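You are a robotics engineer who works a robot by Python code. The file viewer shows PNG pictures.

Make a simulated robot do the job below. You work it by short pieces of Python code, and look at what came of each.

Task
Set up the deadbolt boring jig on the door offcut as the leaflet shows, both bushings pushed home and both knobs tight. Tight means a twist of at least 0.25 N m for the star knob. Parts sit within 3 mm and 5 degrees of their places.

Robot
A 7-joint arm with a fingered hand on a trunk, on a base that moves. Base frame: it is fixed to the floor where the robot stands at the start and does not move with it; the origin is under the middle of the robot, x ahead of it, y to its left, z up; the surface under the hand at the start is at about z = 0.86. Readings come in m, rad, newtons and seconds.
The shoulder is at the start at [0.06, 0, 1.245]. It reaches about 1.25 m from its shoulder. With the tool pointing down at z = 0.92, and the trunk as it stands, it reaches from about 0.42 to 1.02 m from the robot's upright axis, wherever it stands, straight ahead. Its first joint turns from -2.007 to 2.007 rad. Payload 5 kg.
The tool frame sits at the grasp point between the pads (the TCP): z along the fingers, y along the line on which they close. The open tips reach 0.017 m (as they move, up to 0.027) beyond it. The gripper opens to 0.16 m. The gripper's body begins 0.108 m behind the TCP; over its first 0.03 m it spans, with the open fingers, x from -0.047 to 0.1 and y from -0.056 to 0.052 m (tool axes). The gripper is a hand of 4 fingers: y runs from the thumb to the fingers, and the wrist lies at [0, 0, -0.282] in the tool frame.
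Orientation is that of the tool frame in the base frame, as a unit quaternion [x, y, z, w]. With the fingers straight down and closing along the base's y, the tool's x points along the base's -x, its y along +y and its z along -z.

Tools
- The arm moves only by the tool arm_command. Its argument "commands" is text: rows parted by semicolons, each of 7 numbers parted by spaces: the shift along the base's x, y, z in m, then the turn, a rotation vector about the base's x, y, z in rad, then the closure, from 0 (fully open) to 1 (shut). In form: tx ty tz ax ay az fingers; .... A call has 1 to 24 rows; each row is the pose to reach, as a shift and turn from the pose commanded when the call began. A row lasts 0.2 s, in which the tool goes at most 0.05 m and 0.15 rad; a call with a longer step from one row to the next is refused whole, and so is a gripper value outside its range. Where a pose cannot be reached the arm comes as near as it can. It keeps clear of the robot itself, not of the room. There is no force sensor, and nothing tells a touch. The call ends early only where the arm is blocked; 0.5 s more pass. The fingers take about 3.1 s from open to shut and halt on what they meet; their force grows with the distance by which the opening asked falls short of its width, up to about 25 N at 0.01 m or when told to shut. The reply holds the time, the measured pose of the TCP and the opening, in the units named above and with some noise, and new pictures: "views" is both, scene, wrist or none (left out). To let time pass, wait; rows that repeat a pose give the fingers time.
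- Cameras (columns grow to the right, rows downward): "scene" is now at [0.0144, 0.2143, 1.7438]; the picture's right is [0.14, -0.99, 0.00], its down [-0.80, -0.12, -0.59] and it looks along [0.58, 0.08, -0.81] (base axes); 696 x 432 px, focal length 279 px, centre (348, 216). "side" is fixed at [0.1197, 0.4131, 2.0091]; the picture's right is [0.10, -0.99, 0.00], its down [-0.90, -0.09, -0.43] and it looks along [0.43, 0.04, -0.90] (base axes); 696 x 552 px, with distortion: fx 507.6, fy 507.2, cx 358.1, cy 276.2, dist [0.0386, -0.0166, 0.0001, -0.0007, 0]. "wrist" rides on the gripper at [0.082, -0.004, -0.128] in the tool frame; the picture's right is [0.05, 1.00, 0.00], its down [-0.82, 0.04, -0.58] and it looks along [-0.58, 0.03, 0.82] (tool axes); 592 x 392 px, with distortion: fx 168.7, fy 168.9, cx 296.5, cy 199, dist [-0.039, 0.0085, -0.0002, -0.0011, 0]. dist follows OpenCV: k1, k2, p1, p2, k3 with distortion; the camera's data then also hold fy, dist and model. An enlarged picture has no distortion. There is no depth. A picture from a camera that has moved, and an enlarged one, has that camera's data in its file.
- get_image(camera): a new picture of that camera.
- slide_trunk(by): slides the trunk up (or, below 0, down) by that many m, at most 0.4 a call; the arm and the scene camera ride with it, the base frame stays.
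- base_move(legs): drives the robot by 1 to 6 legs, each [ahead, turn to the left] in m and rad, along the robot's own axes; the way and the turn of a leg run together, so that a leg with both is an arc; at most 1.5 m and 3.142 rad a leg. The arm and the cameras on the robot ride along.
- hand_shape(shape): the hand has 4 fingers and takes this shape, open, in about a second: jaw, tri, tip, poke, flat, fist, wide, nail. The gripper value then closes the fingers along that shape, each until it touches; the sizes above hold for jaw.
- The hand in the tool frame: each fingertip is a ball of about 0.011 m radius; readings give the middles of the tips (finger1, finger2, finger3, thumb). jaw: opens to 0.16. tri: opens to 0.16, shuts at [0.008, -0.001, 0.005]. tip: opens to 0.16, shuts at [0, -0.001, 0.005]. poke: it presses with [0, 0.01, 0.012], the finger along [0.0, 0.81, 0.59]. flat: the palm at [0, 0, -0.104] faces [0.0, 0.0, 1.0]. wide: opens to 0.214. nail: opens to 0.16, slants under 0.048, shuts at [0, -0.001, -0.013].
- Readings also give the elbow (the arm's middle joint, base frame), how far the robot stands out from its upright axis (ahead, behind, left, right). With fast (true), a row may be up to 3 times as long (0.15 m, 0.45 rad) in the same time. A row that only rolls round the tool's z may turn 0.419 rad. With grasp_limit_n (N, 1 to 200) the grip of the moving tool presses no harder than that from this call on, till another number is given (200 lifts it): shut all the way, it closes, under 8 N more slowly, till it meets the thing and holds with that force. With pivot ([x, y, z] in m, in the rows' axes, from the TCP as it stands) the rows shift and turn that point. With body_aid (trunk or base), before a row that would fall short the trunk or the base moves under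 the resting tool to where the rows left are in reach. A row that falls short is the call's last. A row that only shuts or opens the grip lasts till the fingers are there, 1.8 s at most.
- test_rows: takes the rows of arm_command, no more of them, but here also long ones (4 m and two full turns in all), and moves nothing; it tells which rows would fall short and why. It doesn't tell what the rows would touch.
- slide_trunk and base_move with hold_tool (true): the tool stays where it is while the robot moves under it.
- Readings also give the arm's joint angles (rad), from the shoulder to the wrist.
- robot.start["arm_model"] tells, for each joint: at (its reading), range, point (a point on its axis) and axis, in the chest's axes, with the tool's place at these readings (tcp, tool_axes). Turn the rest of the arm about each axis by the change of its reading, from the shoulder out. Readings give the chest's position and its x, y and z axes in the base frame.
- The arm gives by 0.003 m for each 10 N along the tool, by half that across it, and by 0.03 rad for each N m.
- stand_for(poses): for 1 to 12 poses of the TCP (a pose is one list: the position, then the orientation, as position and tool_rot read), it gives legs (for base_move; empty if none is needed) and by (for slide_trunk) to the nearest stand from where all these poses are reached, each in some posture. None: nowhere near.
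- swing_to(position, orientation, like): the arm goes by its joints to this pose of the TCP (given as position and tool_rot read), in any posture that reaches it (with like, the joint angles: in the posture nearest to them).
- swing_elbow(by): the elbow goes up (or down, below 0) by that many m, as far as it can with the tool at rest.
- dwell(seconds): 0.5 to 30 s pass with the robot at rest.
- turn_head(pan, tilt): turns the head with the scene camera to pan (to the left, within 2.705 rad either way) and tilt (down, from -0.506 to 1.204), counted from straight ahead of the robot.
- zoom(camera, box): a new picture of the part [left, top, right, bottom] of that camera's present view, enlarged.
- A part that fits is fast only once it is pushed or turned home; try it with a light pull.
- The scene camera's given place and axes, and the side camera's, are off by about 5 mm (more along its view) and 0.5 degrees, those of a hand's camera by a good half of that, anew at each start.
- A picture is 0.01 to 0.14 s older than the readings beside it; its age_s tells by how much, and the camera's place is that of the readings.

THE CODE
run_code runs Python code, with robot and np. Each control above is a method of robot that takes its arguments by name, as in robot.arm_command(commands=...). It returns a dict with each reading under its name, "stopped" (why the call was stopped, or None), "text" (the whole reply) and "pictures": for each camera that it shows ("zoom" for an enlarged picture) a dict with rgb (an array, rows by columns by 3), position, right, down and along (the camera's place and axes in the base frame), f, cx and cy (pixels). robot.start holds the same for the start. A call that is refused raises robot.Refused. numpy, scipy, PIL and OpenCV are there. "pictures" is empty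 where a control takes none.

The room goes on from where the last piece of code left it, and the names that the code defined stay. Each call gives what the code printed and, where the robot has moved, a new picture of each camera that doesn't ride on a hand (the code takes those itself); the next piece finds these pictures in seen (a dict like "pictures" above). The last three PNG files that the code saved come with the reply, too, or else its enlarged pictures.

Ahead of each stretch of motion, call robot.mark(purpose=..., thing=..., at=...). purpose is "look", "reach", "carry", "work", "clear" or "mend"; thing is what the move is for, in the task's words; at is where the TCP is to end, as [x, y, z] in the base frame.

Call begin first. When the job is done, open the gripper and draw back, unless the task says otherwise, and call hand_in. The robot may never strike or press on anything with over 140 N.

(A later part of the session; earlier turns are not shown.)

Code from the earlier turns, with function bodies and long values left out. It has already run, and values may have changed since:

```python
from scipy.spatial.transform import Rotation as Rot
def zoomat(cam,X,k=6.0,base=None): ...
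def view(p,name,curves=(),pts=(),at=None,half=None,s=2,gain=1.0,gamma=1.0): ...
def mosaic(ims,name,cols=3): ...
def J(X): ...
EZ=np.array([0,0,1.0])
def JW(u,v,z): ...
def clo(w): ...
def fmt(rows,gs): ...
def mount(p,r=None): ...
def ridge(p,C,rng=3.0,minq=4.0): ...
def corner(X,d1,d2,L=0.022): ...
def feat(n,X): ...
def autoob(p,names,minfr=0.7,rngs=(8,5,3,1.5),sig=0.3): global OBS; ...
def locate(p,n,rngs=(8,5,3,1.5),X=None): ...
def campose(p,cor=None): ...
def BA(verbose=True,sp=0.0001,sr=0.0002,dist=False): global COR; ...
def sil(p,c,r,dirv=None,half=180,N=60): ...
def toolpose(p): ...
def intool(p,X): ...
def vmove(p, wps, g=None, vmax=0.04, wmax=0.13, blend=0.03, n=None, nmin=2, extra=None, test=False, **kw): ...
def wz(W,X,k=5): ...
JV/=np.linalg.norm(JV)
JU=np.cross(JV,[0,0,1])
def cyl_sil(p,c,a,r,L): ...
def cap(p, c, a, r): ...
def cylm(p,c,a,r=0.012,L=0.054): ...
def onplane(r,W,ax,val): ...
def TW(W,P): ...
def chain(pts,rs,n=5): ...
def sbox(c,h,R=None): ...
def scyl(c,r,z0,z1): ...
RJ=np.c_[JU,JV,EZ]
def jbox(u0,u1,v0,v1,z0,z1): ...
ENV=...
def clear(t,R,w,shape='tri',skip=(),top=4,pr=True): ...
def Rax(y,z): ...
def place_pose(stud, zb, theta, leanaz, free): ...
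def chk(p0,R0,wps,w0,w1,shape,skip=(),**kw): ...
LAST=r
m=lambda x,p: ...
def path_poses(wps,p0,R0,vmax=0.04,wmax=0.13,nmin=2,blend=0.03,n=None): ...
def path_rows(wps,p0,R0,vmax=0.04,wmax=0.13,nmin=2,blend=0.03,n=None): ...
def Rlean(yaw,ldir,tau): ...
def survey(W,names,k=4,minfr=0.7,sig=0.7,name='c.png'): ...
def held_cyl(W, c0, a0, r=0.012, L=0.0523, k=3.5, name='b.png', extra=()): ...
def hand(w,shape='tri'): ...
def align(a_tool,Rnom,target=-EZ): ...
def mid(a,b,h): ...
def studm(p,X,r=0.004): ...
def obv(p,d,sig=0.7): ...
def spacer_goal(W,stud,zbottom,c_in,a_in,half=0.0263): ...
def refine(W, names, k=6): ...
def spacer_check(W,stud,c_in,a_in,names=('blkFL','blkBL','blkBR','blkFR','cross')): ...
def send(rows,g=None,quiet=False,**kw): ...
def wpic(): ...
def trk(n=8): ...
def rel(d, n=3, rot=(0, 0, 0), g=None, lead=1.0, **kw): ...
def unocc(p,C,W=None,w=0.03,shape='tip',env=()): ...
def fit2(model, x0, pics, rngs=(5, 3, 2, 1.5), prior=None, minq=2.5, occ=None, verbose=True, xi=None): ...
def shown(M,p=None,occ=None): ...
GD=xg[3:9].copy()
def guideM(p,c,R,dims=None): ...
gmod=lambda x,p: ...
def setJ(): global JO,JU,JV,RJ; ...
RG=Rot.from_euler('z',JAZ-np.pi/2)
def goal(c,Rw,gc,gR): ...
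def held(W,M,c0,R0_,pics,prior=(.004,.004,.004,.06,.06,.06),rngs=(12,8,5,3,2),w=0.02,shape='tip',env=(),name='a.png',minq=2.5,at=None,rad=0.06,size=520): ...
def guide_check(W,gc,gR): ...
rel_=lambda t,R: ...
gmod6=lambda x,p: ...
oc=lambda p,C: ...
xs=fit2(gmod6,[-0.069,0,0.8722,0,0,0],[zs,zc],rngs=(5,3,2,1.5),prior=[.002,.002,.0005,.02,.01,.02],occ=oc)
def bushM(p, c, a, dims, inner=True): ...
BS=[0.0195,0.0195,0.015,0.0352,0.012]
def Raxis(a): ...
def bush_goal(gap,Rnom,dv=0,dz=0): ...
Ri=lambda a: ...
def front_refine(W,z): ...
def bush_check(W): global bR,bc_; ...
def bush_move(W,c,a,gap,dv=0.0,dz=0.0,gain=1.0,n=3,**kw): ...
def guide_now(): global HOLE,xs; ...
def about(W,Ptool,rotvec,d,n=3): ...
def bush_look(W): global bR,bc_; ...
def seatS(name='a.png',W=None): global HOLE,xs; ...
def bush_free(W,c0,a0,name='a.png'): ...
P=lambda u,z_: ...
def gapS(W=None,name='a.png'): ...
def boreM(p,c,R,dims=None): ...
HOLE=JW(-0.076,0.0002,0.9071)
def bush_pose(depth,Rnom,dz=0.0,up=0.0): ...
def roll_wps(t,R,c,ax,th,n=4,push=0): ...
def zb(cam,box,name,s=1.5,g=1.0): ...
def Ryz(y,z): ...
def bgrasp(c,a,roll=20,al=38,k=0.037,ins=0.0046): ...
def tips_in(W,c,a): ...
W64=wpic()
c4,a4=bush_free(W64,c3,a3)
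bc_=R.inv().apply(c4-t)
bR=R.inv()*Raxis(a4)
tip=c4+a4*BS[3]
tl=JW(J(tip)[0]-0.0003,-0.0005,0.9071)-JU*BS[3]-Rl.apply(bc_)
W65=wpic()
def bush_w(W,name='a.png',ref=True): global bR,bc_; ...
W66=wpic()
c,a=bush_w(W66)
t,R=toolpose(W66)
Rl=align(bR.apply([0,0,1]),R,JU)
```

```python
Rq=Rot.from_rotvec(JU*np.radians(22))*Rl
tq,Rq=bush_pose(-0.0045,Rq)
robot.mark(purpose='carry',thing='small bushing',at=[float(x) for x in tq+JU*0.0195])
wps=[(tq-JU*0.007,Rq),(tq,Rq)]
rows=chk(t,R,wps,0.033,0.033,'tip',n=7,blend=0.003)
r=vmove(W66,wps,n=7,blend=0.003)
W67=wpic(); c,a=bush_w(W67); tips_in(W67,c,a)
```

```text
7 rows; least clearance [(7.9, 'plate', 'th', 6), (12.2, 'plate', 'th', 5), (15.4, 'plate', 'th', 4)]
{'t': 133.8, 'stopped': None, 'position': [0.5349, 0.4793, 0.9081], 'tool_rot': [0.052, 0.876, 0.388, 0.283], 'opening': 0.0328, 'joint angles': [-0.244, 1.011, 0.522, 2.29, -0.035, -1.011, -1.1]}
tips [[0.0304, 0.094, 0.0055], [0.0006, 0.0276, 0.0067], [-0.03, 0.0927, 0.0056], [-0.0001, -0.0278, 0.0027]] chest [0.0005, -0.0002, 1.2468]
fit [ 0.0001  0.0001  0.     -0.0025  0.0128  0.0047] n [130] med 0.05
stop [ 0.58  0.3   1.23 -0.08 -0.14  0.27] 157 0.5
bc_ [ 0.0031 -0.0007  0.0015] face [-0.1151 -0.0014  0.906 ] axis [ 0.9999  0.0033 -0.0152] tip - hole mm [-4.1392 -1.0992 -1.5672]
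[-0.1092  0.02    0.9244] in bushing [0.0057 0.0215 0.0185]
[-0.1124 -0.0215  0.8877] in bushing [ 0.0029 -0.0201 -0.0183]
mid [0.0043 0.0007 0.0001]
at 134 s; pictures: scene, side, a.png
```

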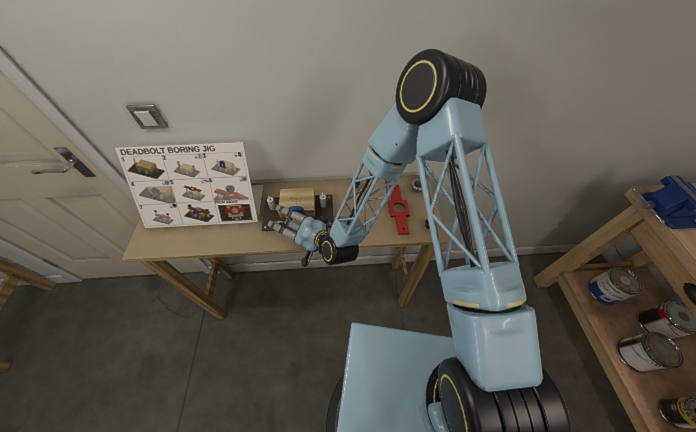

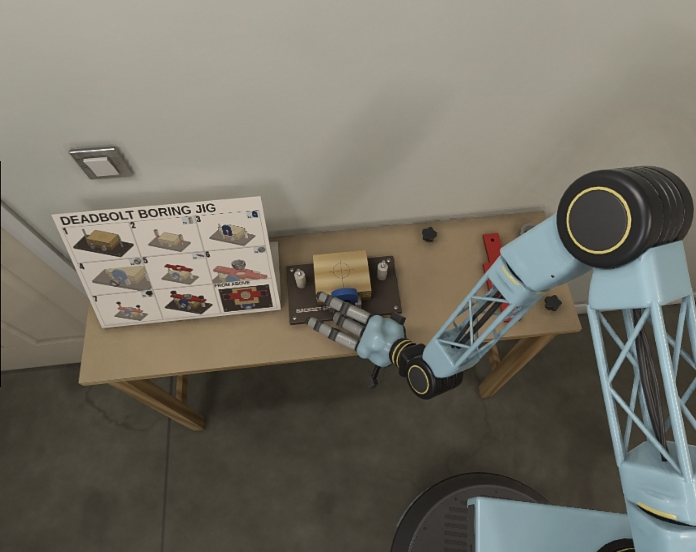

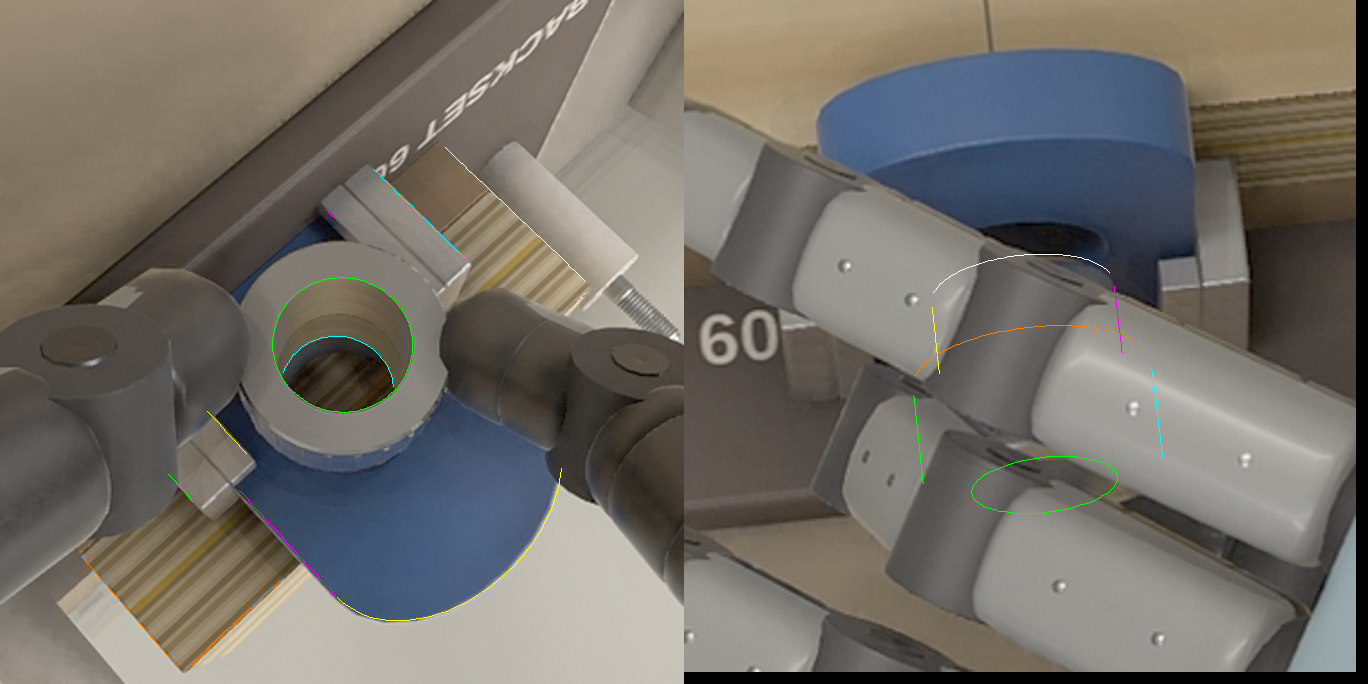

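```python
Xm=JW(-0.07,0,0.93); zs=zoomat('side',Xm,6)
o2=lambda p,C:unocc(p,C,W67,0.033,'tip')&(C[:,2]>0.94)
x5=fit2(lambda x,p:gmod6(np.r_[x[:2],0.8716,x[2:]],p),np.r_[xs[:2],xs[3:]],[zs],rngs=(6,4,3,2),prior=[.001,.001,.01,.01,.01],occ=o2)
print(xs,x5); xs=np.r_[x5[:2],0.8716,x5[2:]]
HOLE=JW(*xs[:3])+(RG*Rot.from_rotvec(xs[3:6])).apply([0,-GD[1]/2,GD[5]]); print('hole',J(HOLE))
c,a=bush_w(W67)
view(zs,'b.png',shown(gmod6(xs,zs)),at=JW(-0.085,0,0.92),half=140,s=3,gamma=0.6)
```

```text
fit [-0.0672 -0.0003  0.0119  0.0025  0.0013] n [91] med 0.08
[-0.0675 -0.0002  0.8716  0.0142  0.001   0.0004] [-0.0672 -0.0003  0.0119  0.0025  0.0013]
hole [-0.0754 -0.0004  0.9071]
fit [ 0.  0. -0. -0.  0.  0.] n [130] med 0.05
stop [ 0.57  0.36  1.45 -0.3  -0.27  0.14] 160 0.46
bc_ [ 0.0031 -0.0007  0.0015] face [-0.115  -0.0014  0.9062] axis [ 0.9999  0.0032 -0.0152] tip - hole mm [-4.4435 -0.9085 -1.3674]
at 134 s; pictures: a.png, b.png
```

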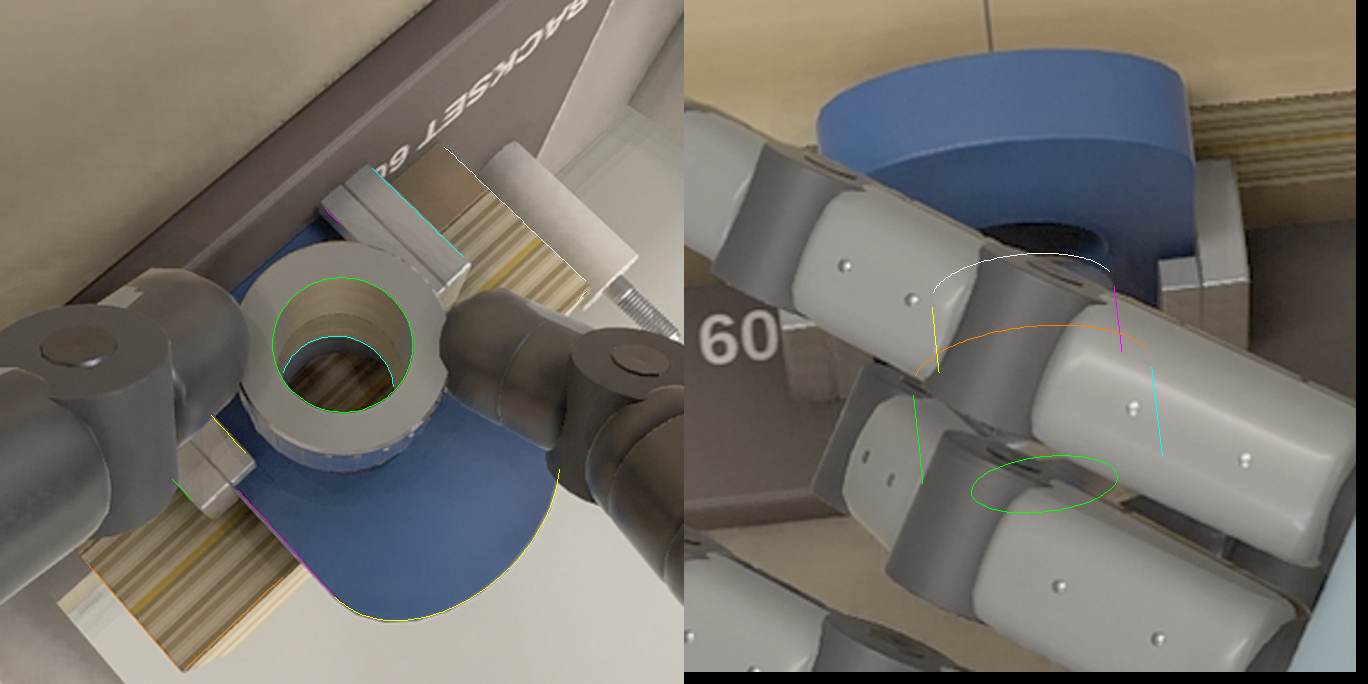

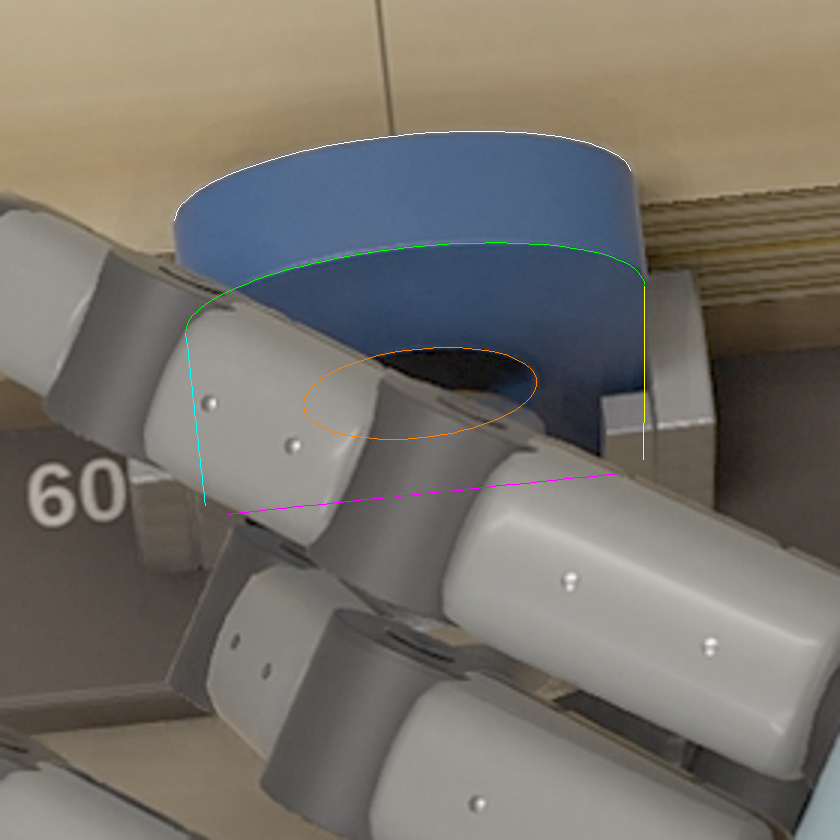

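```python
r=rel(JU*0.0027+JV*0.0008+EZ*0.0012,n=2)
W68=wpic(); c,a=bush_w(W68); tips_in(W68,c,a)
```

```text
{'t': 134.3, 'stopped': None, 'position': [0.5358, 0.4807, 0.9082], 'tool_rot': [0.052, 0.876, 0.387, 0.283], 'opening': 0.0328, 'joint angles': [-0.244, 1.007, 0.522, 2.286, -0.033, -1.004, -1.1]}
tips [[0.0304, 0.094, 0.0055], [0.0006, 0.0276, 0.0067], [-0.03, 0.0927, 0.0056], [-0.0001, -0.0278, 0.0027]] chest [0.0005, -0.0001, 1.2468]
fit [ 0.      0.     -0.      0.0002 -0.0008 -0.0003] n [131] med 0.06
stop [ 1.64  1.27  0.88 -0.23 -0.3   0.04] 156 0.55
bc_ [ 0.0031 -0.0007  0.0015] face [-0.1129 -0.0003  0.9076] axis [ 0.9999  0.0032 -0.0145] tip - hole mm [-2.3194  0.2041  0.0348]
[-0.1071  0.0211  0.926 ] in bushing [0.0057 0.0214 0.0185]
[-0.1103 -0.0204  0.8892] in bushing [ 0.0028 -0.0201 -0.0183]
mid [0.0042 0.0007 0.0001]
at 134 s; pictures: scene, side, a.png
```

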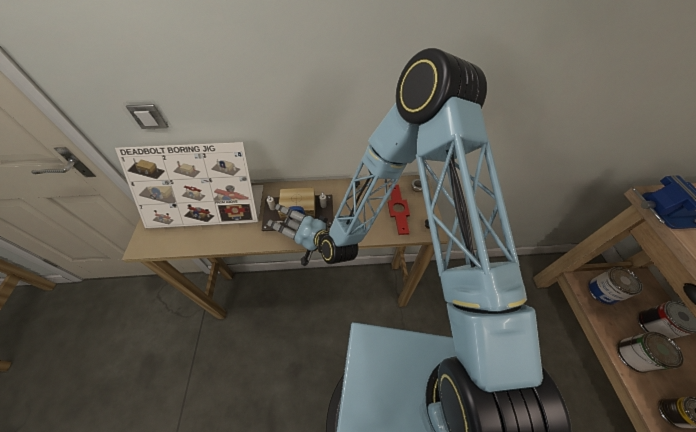

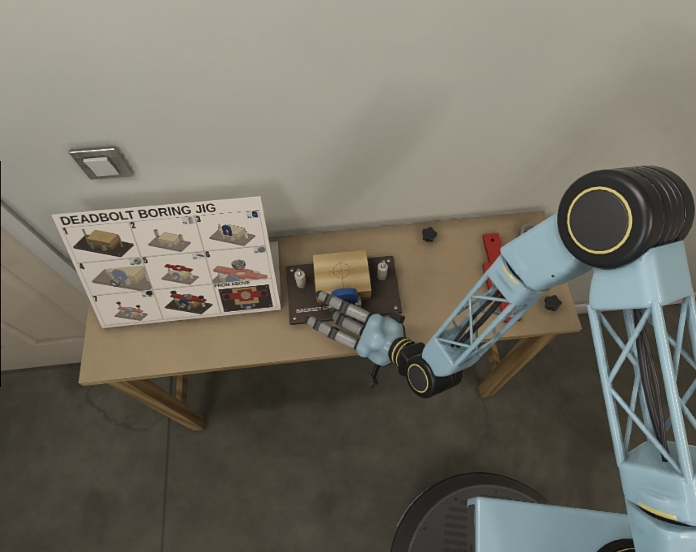

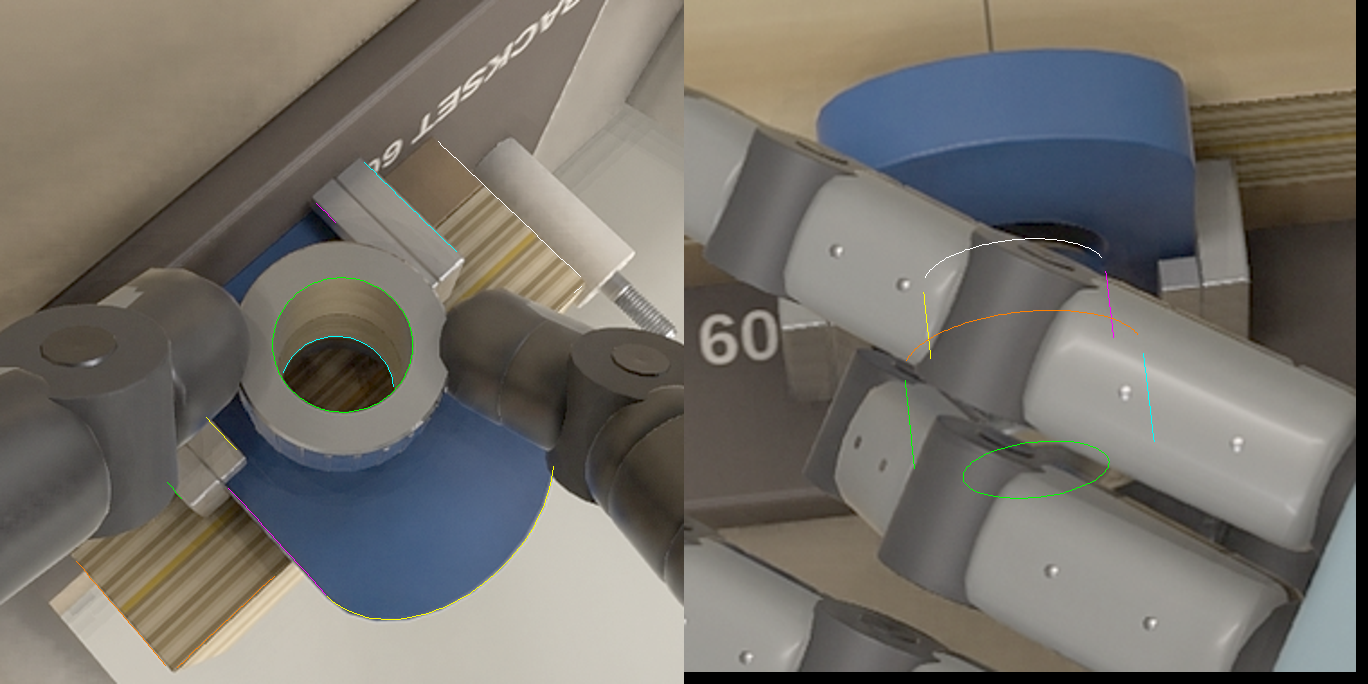

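```python
robot.mark(purpose='work',thing='small bushing',at=[float(x) for x in np.array(LAST['position'])+JU*0.018])
r=rel(JU*0.011,n=3)
W69=wpic(); c,a=bush_w(W69); tips_in(W69,c,a)
```

```text
{'t': 135.2, 'stopped': None, 'position': [0.5496, 0.4829, 0.9113], 'tool_rot': [0.051, 0.876, 0.387, 0.283], 'opening': 0.0328, 'joint angles': [-0.227, 1.005, 0.531, 2.264, -0.038, -0.974, -1.107]}
tips [[0.0304, 0.094, 0.0055], [0.0006, 0.0276, 0.0067], [-0.03, 0.0927, 0.0056], [-0.0001, -0.0278, 0.0027]] chest [0.0001, 0.0006, 1.2451]
fit [-0.0001 -0.      0.     -0.0021  0.011   0.0087] n [133] med 0.05
stop [ 1.08  0.01  0.33 -0.11 -0.22  1.59] 150 0.43
bc_ [ 0.0031 -0.0007  0.0015] face [-0.1003 -0.0008  0.9089] axis [ 0.9996  0.0129 -0.0259] tip - hole mm [10.2625  0.0104  0.896 ]
[-0.0944  0.0207  0.9272] in bushing [0.0057 0.0214 0.0185]
[-0.0976 -0.0209  0.8905] in bushing [ 0.0029 -0.0201 -0.0183]
mid [0.0043 0.0007 0.0001]
at 135 s; pictures: scene, side, a.png
```

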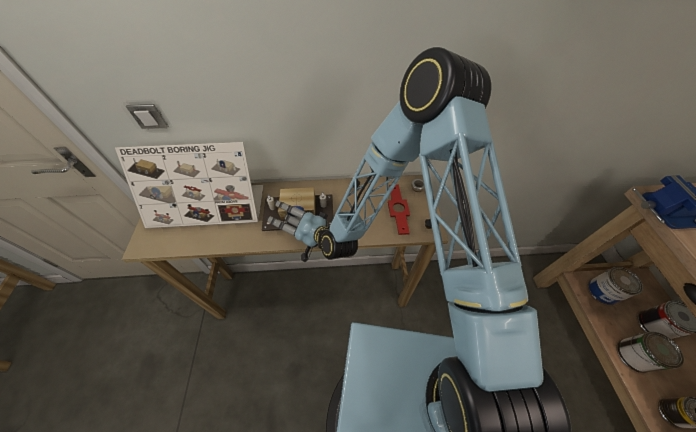

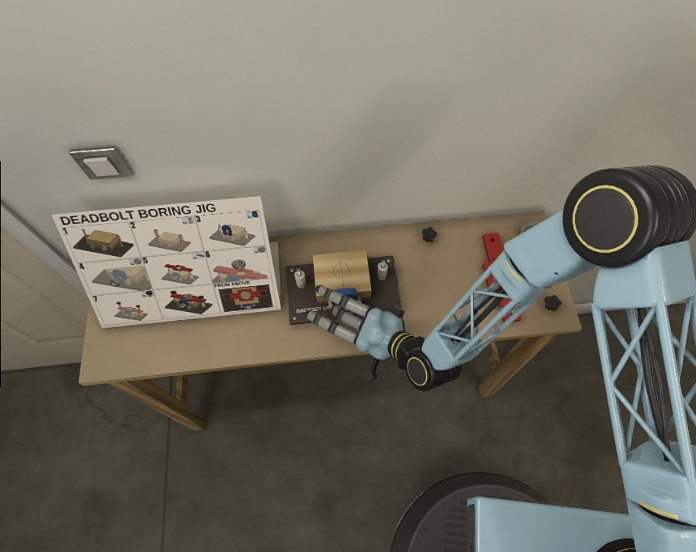

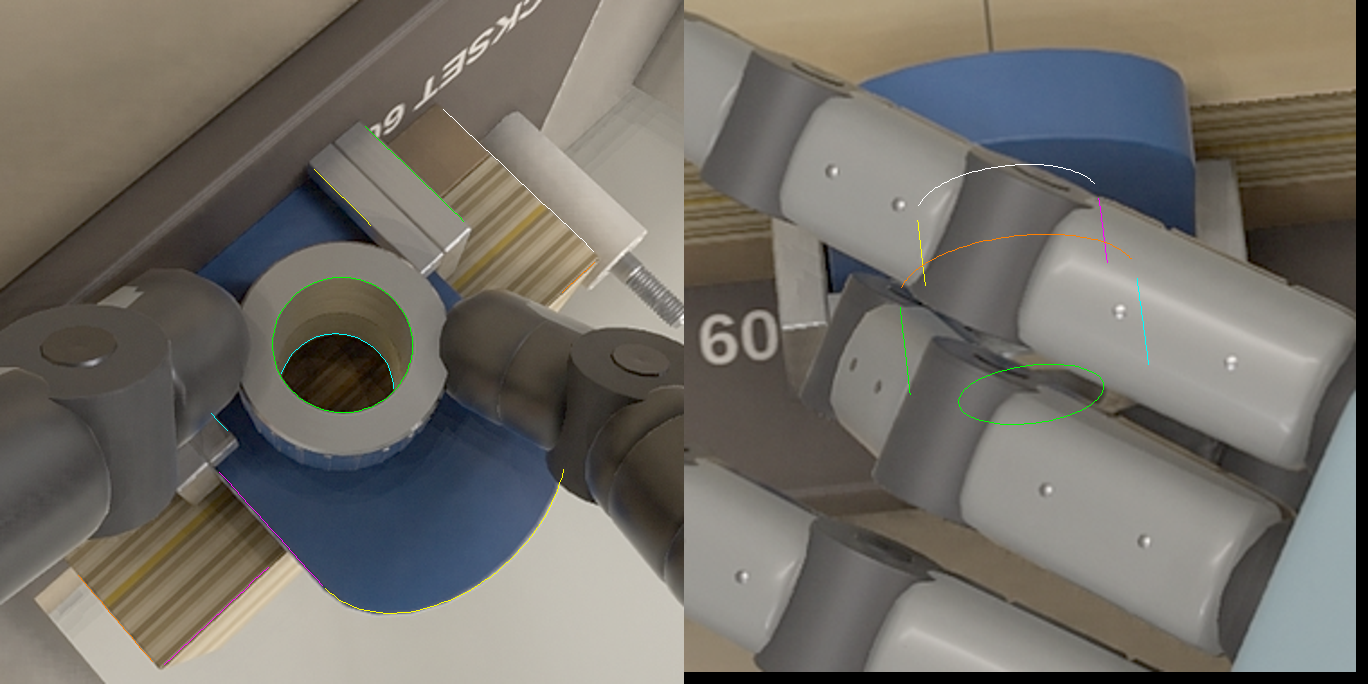

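```python
p_a=np.array(LAST['position']); d1=JU*0.0052+JV*0.0003-EZ*0.0014
r=rel(d1,n=3,lead=1.5)
print('moved',(np.array(LAST['position'])-p_a)@RJ)
W70=wpic(); c,a=bush_w(W70); tips_in(W70,c,a)
```

```text
{'t': 136.1, 'stopped': None, 'position': [0.5534, 0.484, 0.9092], 'tool_rot': [0.052, 0.876, 0.387, 0.283], 'opening': 0.0328, 'joint angles': [-0.229, 1.009, 0.527, 2.253, -0.04, -0.965, -1.105]}
tips [[0.0304, 0.094, 0.0055], [0.0006, 0.0276, 0.0067], [-0.03, 0.0927, 0.0056], [-0.0001, -0.0278, 0.0027]] chest [0.0001, 0.0005, 1.2452]
moved [ 0.0039  0.0003 -0.0021]
fit [ 0.0001  0.0001 -0.      0.0029 -0.0176 -0.0163] n [131] med 0.06
stop [-0.16  0.92  0.08 -8.92 -0.12  0.28] 157 0.3
bc_ [ 0.0031 -0.0007  0.0016] face [-0.0961  0.0004  0.9076] axis [ 0.9999 -0.0041 -0.0097] tip - hole mm [14.4976  0.6156  0.2176]
[-0.0902  0.022   0.9258] in bushing [0.0056 0.0216 0.0183]
[-0.0935 -0.0199  0.8895] in bushing [ 0.0029 -0.0202 -0.0181]
mid [0.0042 0.0007 0.0001]
at 136 s; pictures: scene, side, a.png
```

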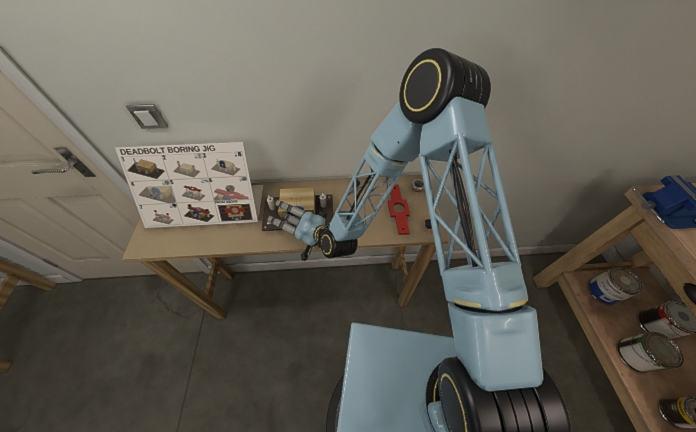

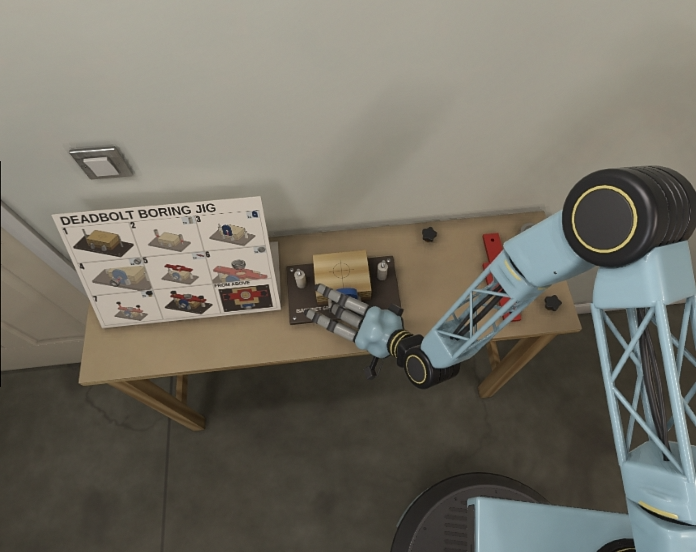

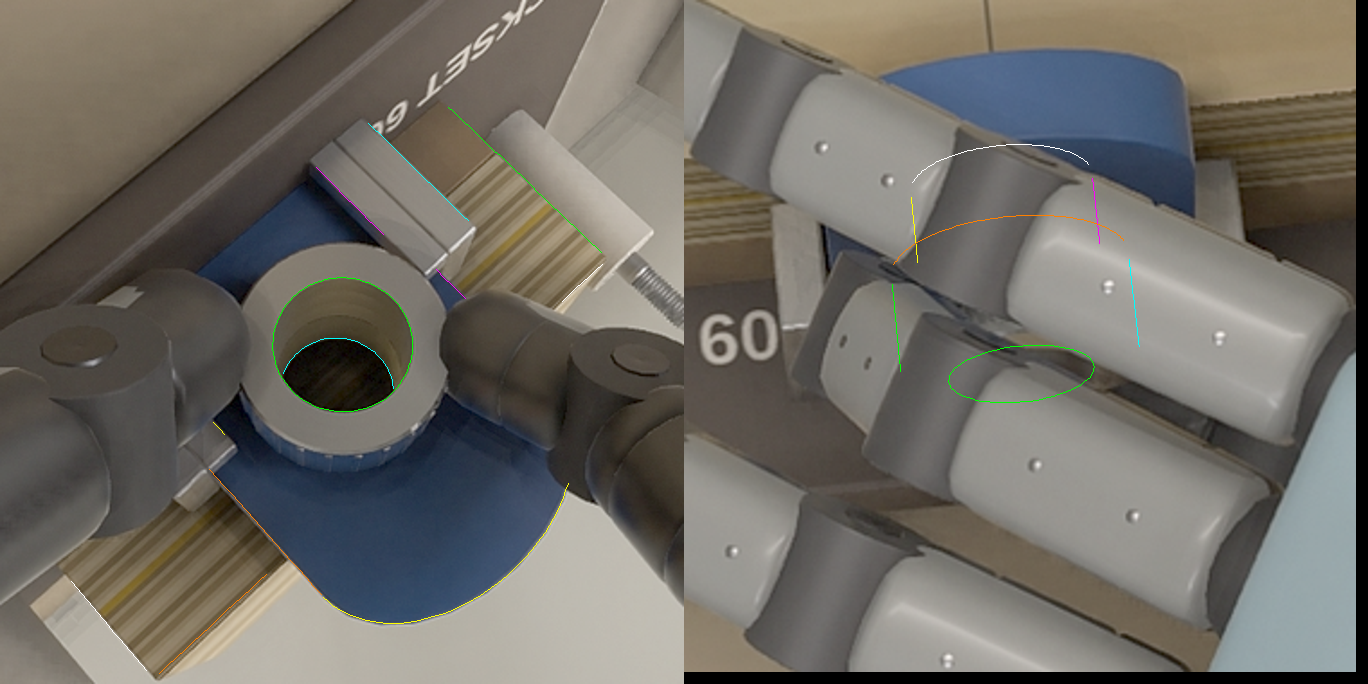

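```python
t,R=toolpose(W70); zt=R.apply([0,0,1])
def give(F,zt): return 0.00015*F+0.00015*(F@zt)*zt
def force(sh,zt): return (sh@zt)*zt/0.0003+(sh-(sh@zt)*zt)/0.00015
p_b=np.array(LAST['position']); d2=give(JU*28,zt); print(d2@RJ)
GRIP=clo(0.020)
r=rel(d2,n=3,grasp_limit_n=25)
mv=np.array(LAST['position'])-p_b; print('moved',mv@RJ,'force',force(d2-mv,zt)@RJ)
W71=wpic(); c,a=bush_w(W71); tips_in(W71,c,a)
```

```text
[ 0.006   0.0014 -0.0015]
{'t': 136.8, 'stopped': None, 'position': [0.5541, 0.4851, 0.9086], 'tool_rot': [0.051, 0.876, 0.389, 0.282], 'opening': 0.033, 'joint angles': [-0.229, 1.011, 0.527, 2.248, -0.042, -0.958, -1.103]}
tips [[0.0304, 0.094, 0.0055], [0.0006, 0.0276, 0.0067], [-0.03, 0.0927, 0.0056], [-0.0004, -0.0265, 0.0031]] chest [-0.0006, 0.0005, 1.2454]
moved [ 0.0009  0.0009 -0.0006] force [24.987  -3.7384  1.4373]
fit [-0.0005 -0.0003  0.0005  0.0015 -0.0073  0.0003] n [130] med 0.05
stop [ 1.66 -0.44  0.1   0.4   0.09  6.23] 164 0.23
bc_ [ 0.0032 -0.0004  0.0008] face [-0.0956  0.0006  0.9074] axis [ 1.      0.0022 -0.0041] tip - hole mm [14.9736  1.0584  0.2157]
[-0.0893  0.0222  0.9253] in bushing [0.0063 0.0216 0.0179]
[-0.0919 -0.0183  0.8894] in bushing [ 0.0038 -0.019  -0.0181]
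mid [ 0.005   0.0013 -0.0001]
at 137 s; pictures: scene, side, a.png
```

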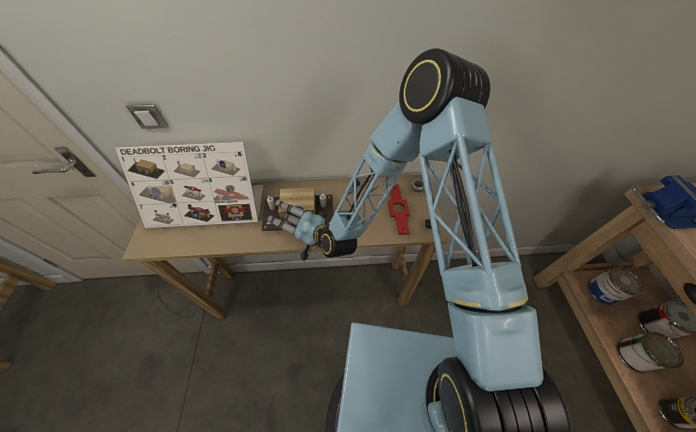

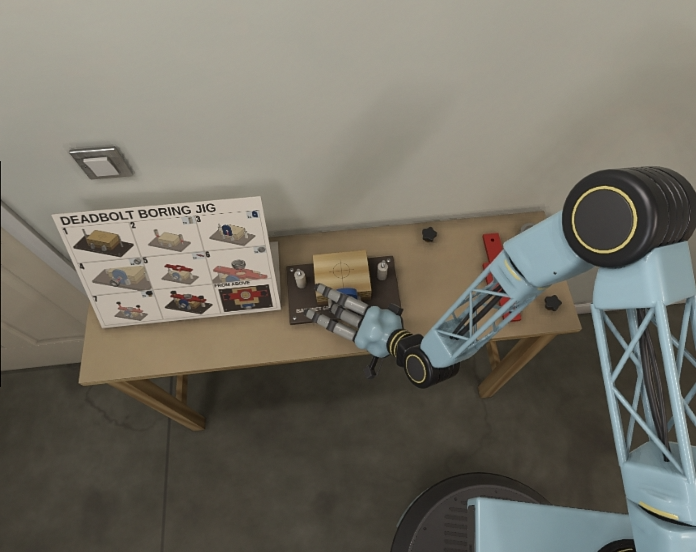

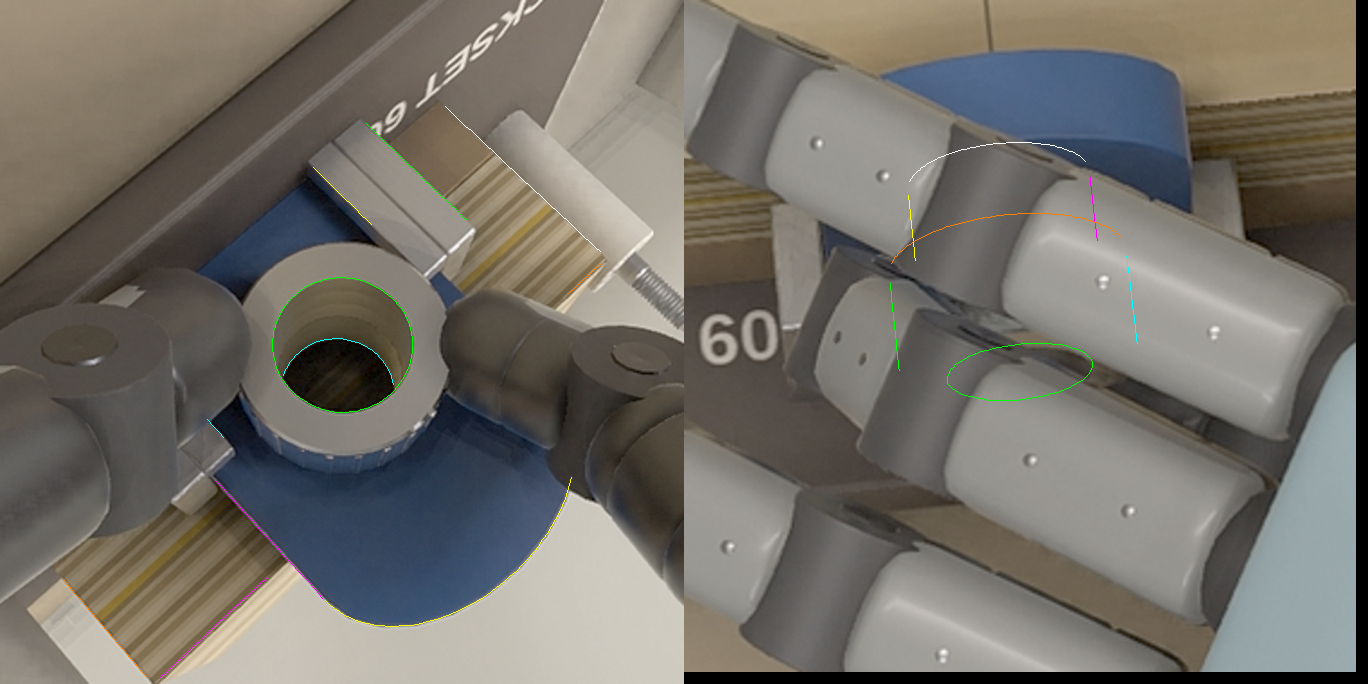

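```python
d3=give(JU*18,zt)
r=rel(d3,n=2)
mv=np.array(LAST['position'])-p_b; print('moved',mv@RJ,'force',force(d2+d3-mv,zt)@RJ)
W72=wpic(); c,a=bush_w(W72); tips_in(W72,c,a)
```

```text
{'t': 137.5, 'stopped': None, 'position': [0.5544, 0.4851, 0.9085], 'tool_rot': [0.052, 0.877, 0.388, 0.279], 'opening': 0.0334, 'joint angles': [-0.227, 1.011, 0.527, 2.244, -0.044, -0.951, -1.1]}
tips [[0.0304, 0.094, 0.0055], [0.0006, 0.0276, 0.0067], [-0.03, 0.0927, 0.0056], [-0.0004, -0.0265, 0.0031]] chest [0.0006, -0.0001, 1.2455]
moved [ 0.0012  0.0009 -0.0007] force [41.5057 -2.9425  1.7137]
fit [-0.0003 -0.0001  0.0002  0.0007 -0.0032  0.0011] n [130] med 0.05
stop [ 2.9  -1.06  0.96  5.59 -0.02  5.59] 159 0.26
bc_ [ 0.0034 -0.0003  0.0005] face [-0.0955  0.0006  0.9074] axis [ 1.      0.0041 -0.0056] tip - hole mm [15.0742  1.1289  0.1813]
[-0.0888  0.0222  0.9252] in bushing [0.0067 0.0215 0.0178]
[-0.0915 -0.0182  0.8891] in bushing [ 0.004  -0.0188 -0.0183]
mid [ 0.0054  0.0013 -0.0003]
at 138 s; pictures: scene, side, a.png
```

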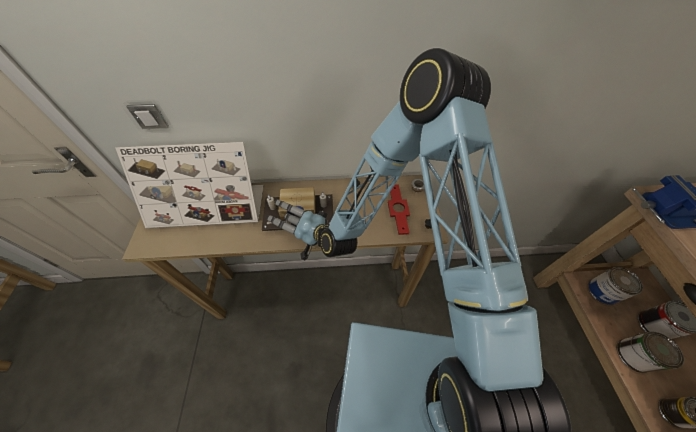

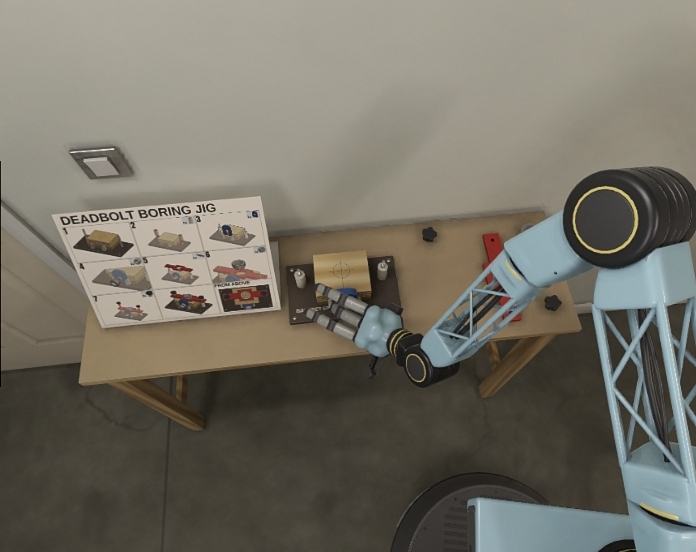

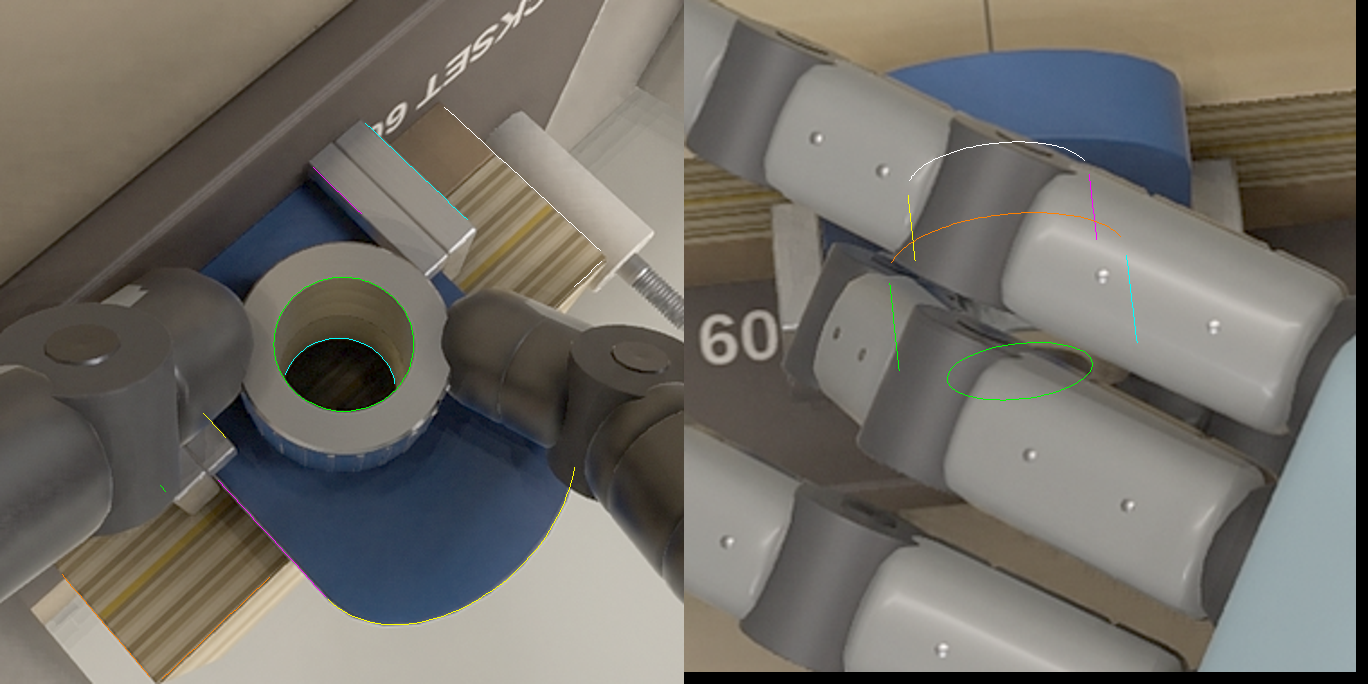

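```python
r=rel(-(d2+d3)*0.85,n=3)
r=send([np.zeros(6),np.zeros(6),np.r_[-JU*0.0025,0,0,0],np.r_[-JU*0.0055,0,0,0]],[GRIP]*4,grasp_limit_n=3)
mv=np.array(LAST['position'])-p_b; print('moved',mv@RJ)
W73=wpic(); c,a=bush_w(W73); tips_in(W73,c,a)
```

```text
{'t': 138.3, 'stopped': None, 'position': [0.5547, 0.4845, 0.9086], 'tool_rot': [0.051, 0.875, 0.39, 0.282], 'opening': 0.0334, 'joint angles': [-0.227, 1.011, 0.527, 2.25, -0.047, -0.963, -1.1]}
tips [[0.0304, 0.094, 0.0055], [0.0006, 0.0276, 0.0067], [-0.03, 0.0927, 0.0056], [-0.0004, -0.0265, 0.0031]] chest [-0.0001, 0.001, 1.2447]
{'t': 139.6, 'stopped': None, 'position': [0.5508, 0.4833, 0.9092], 'tool_rot': [0.051, 0.875, 0.389, 0.283], 'opening': 0.0343, 'joint angles': [-0.232, 1.011, 0.524, 2.258, -0.042, -0.976, -1.103]}
tips [[0.03, 0.1021, 0.001], [0.0, 0.0279, 0.0068], [-0.0298, 0.1005, 0.0009], [0.0, -0.0287, 0.0042]] chest [-0.0, 0.0009, 1.2448]
moved [-0.0027 -0.0001  0.    ]
fit [ 0.0011  0.0005 -0.0011  0.0038 -0.0259 -0.0074] n [129] med 0.06
stop [ 0.64  0.14  0.84  0.09 -0.03  4.94] 168 0.27
bc_ [ 0.0032 -0.0009  0.002 ] face [-0.0985 -0.0005  0.9063] axis [ 0.9995 -0.0053  0.0309] tip - hole mm [12.1194 -0.2954  0.3671]
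[-0.0925  0.0208  0.9256] in bushing [0.0064 0.0213 0.0191]
[-0.0951 -0.0205  0.8869] in bushing [ 0.0029 -0.02   -0.0195]
mid [ 0.0047  0.0007 -0.0002]
at 140 s; pictures: scene, side, a.png
```

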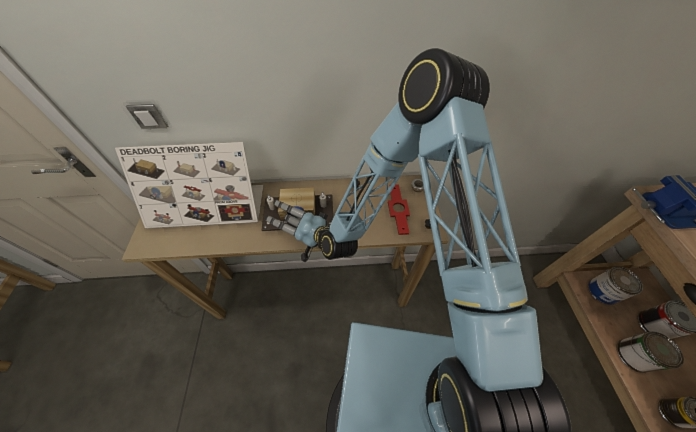

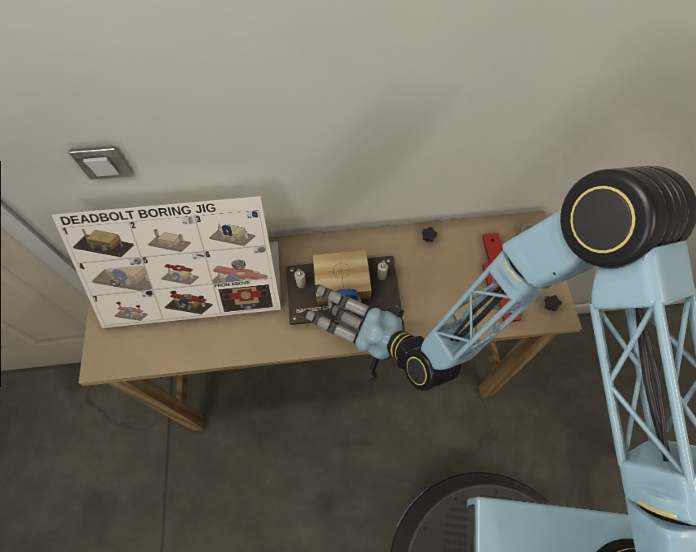

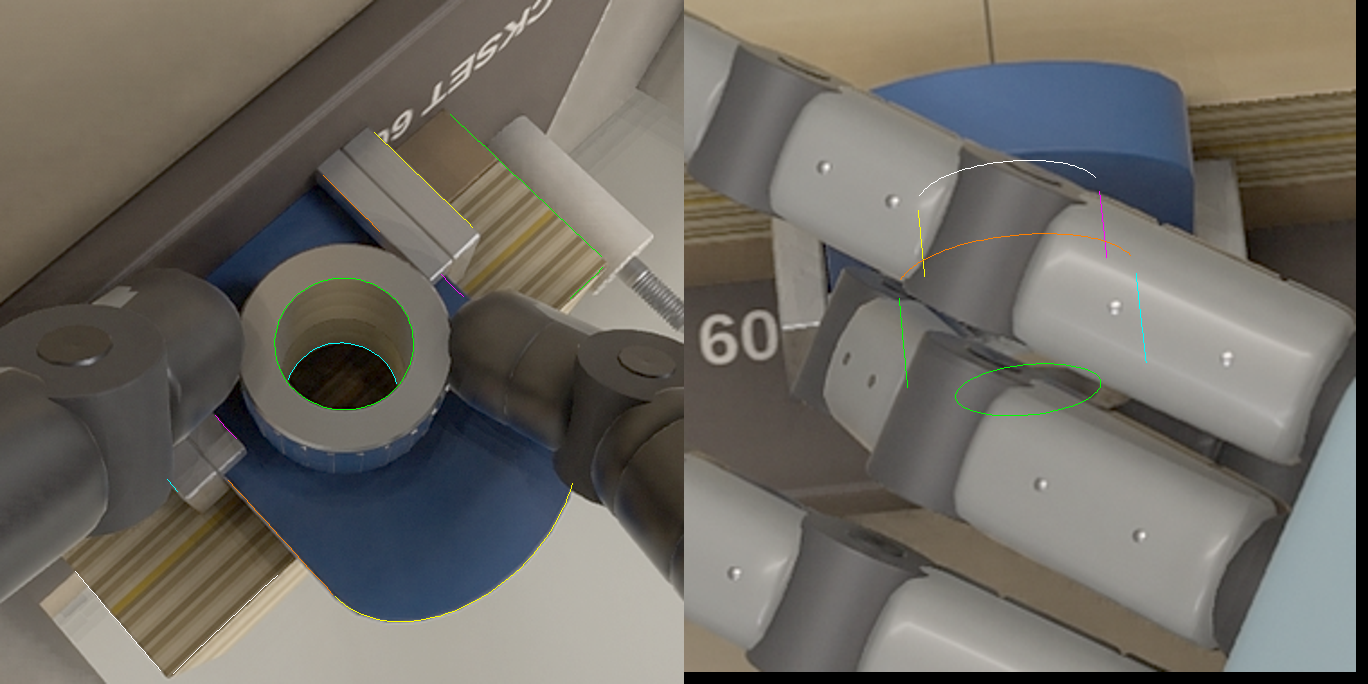

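```python
r=rel(-JU*0.0035,n=2)
mv=np.array(LAST['position'])-p_b; print('moved',mv@RJ)
W74=wpic(); c,a=bush_w(W74); tips_in(W74,c,a)
```

```text
{'t': 140.3, 'stopped': None, 'position': [0.5479, 0.4826, 0.9078], 'tool_rot': [0.051, 0.875, 0.389, 0.283], 'opening': 0.0341, 'joint angles': [-0.234, 1.011, 0.524, 2.265, -0.04, -0.983, -1.103]}
tips [[0.0306, 0.1094, -0.0028], [0.0, 0.0279, 0.0068], [-0.0303, 0.1081, -0.0035], [0.0, -0.0287, 0.0042]] chest [-0.0, 0.001, 1.2447]
moved [-0.0057 -0.0002 -0.0014]
fit [ 0.0002  0.0004 -0.      0.0022 -0.0086 -0.0214] n [126] med 0.07
stop [ 0.56  0.29  0.47 -0.34 -0.48  0.17] 164 0.37
bc_ [ 0.0031 -0.0007  0.0024] face [-0.1015  0.0003  0.9062] axis [ 0.9987 -0.0311  0.0394] tip - hole mm [ 9.1081 -0.4281  0.5139]
[-0.0957  0.0213  0.9255] in bushing [0.0059 0.0212 0.0191]
[-0.0984 -0.0201  0.8869] in bushing [ 0.0029 -0.0203 -0.0195]
mid [ 0.0044  0.0004 -0.0002]
at 140 s; pictures: scene, side, a.png
```

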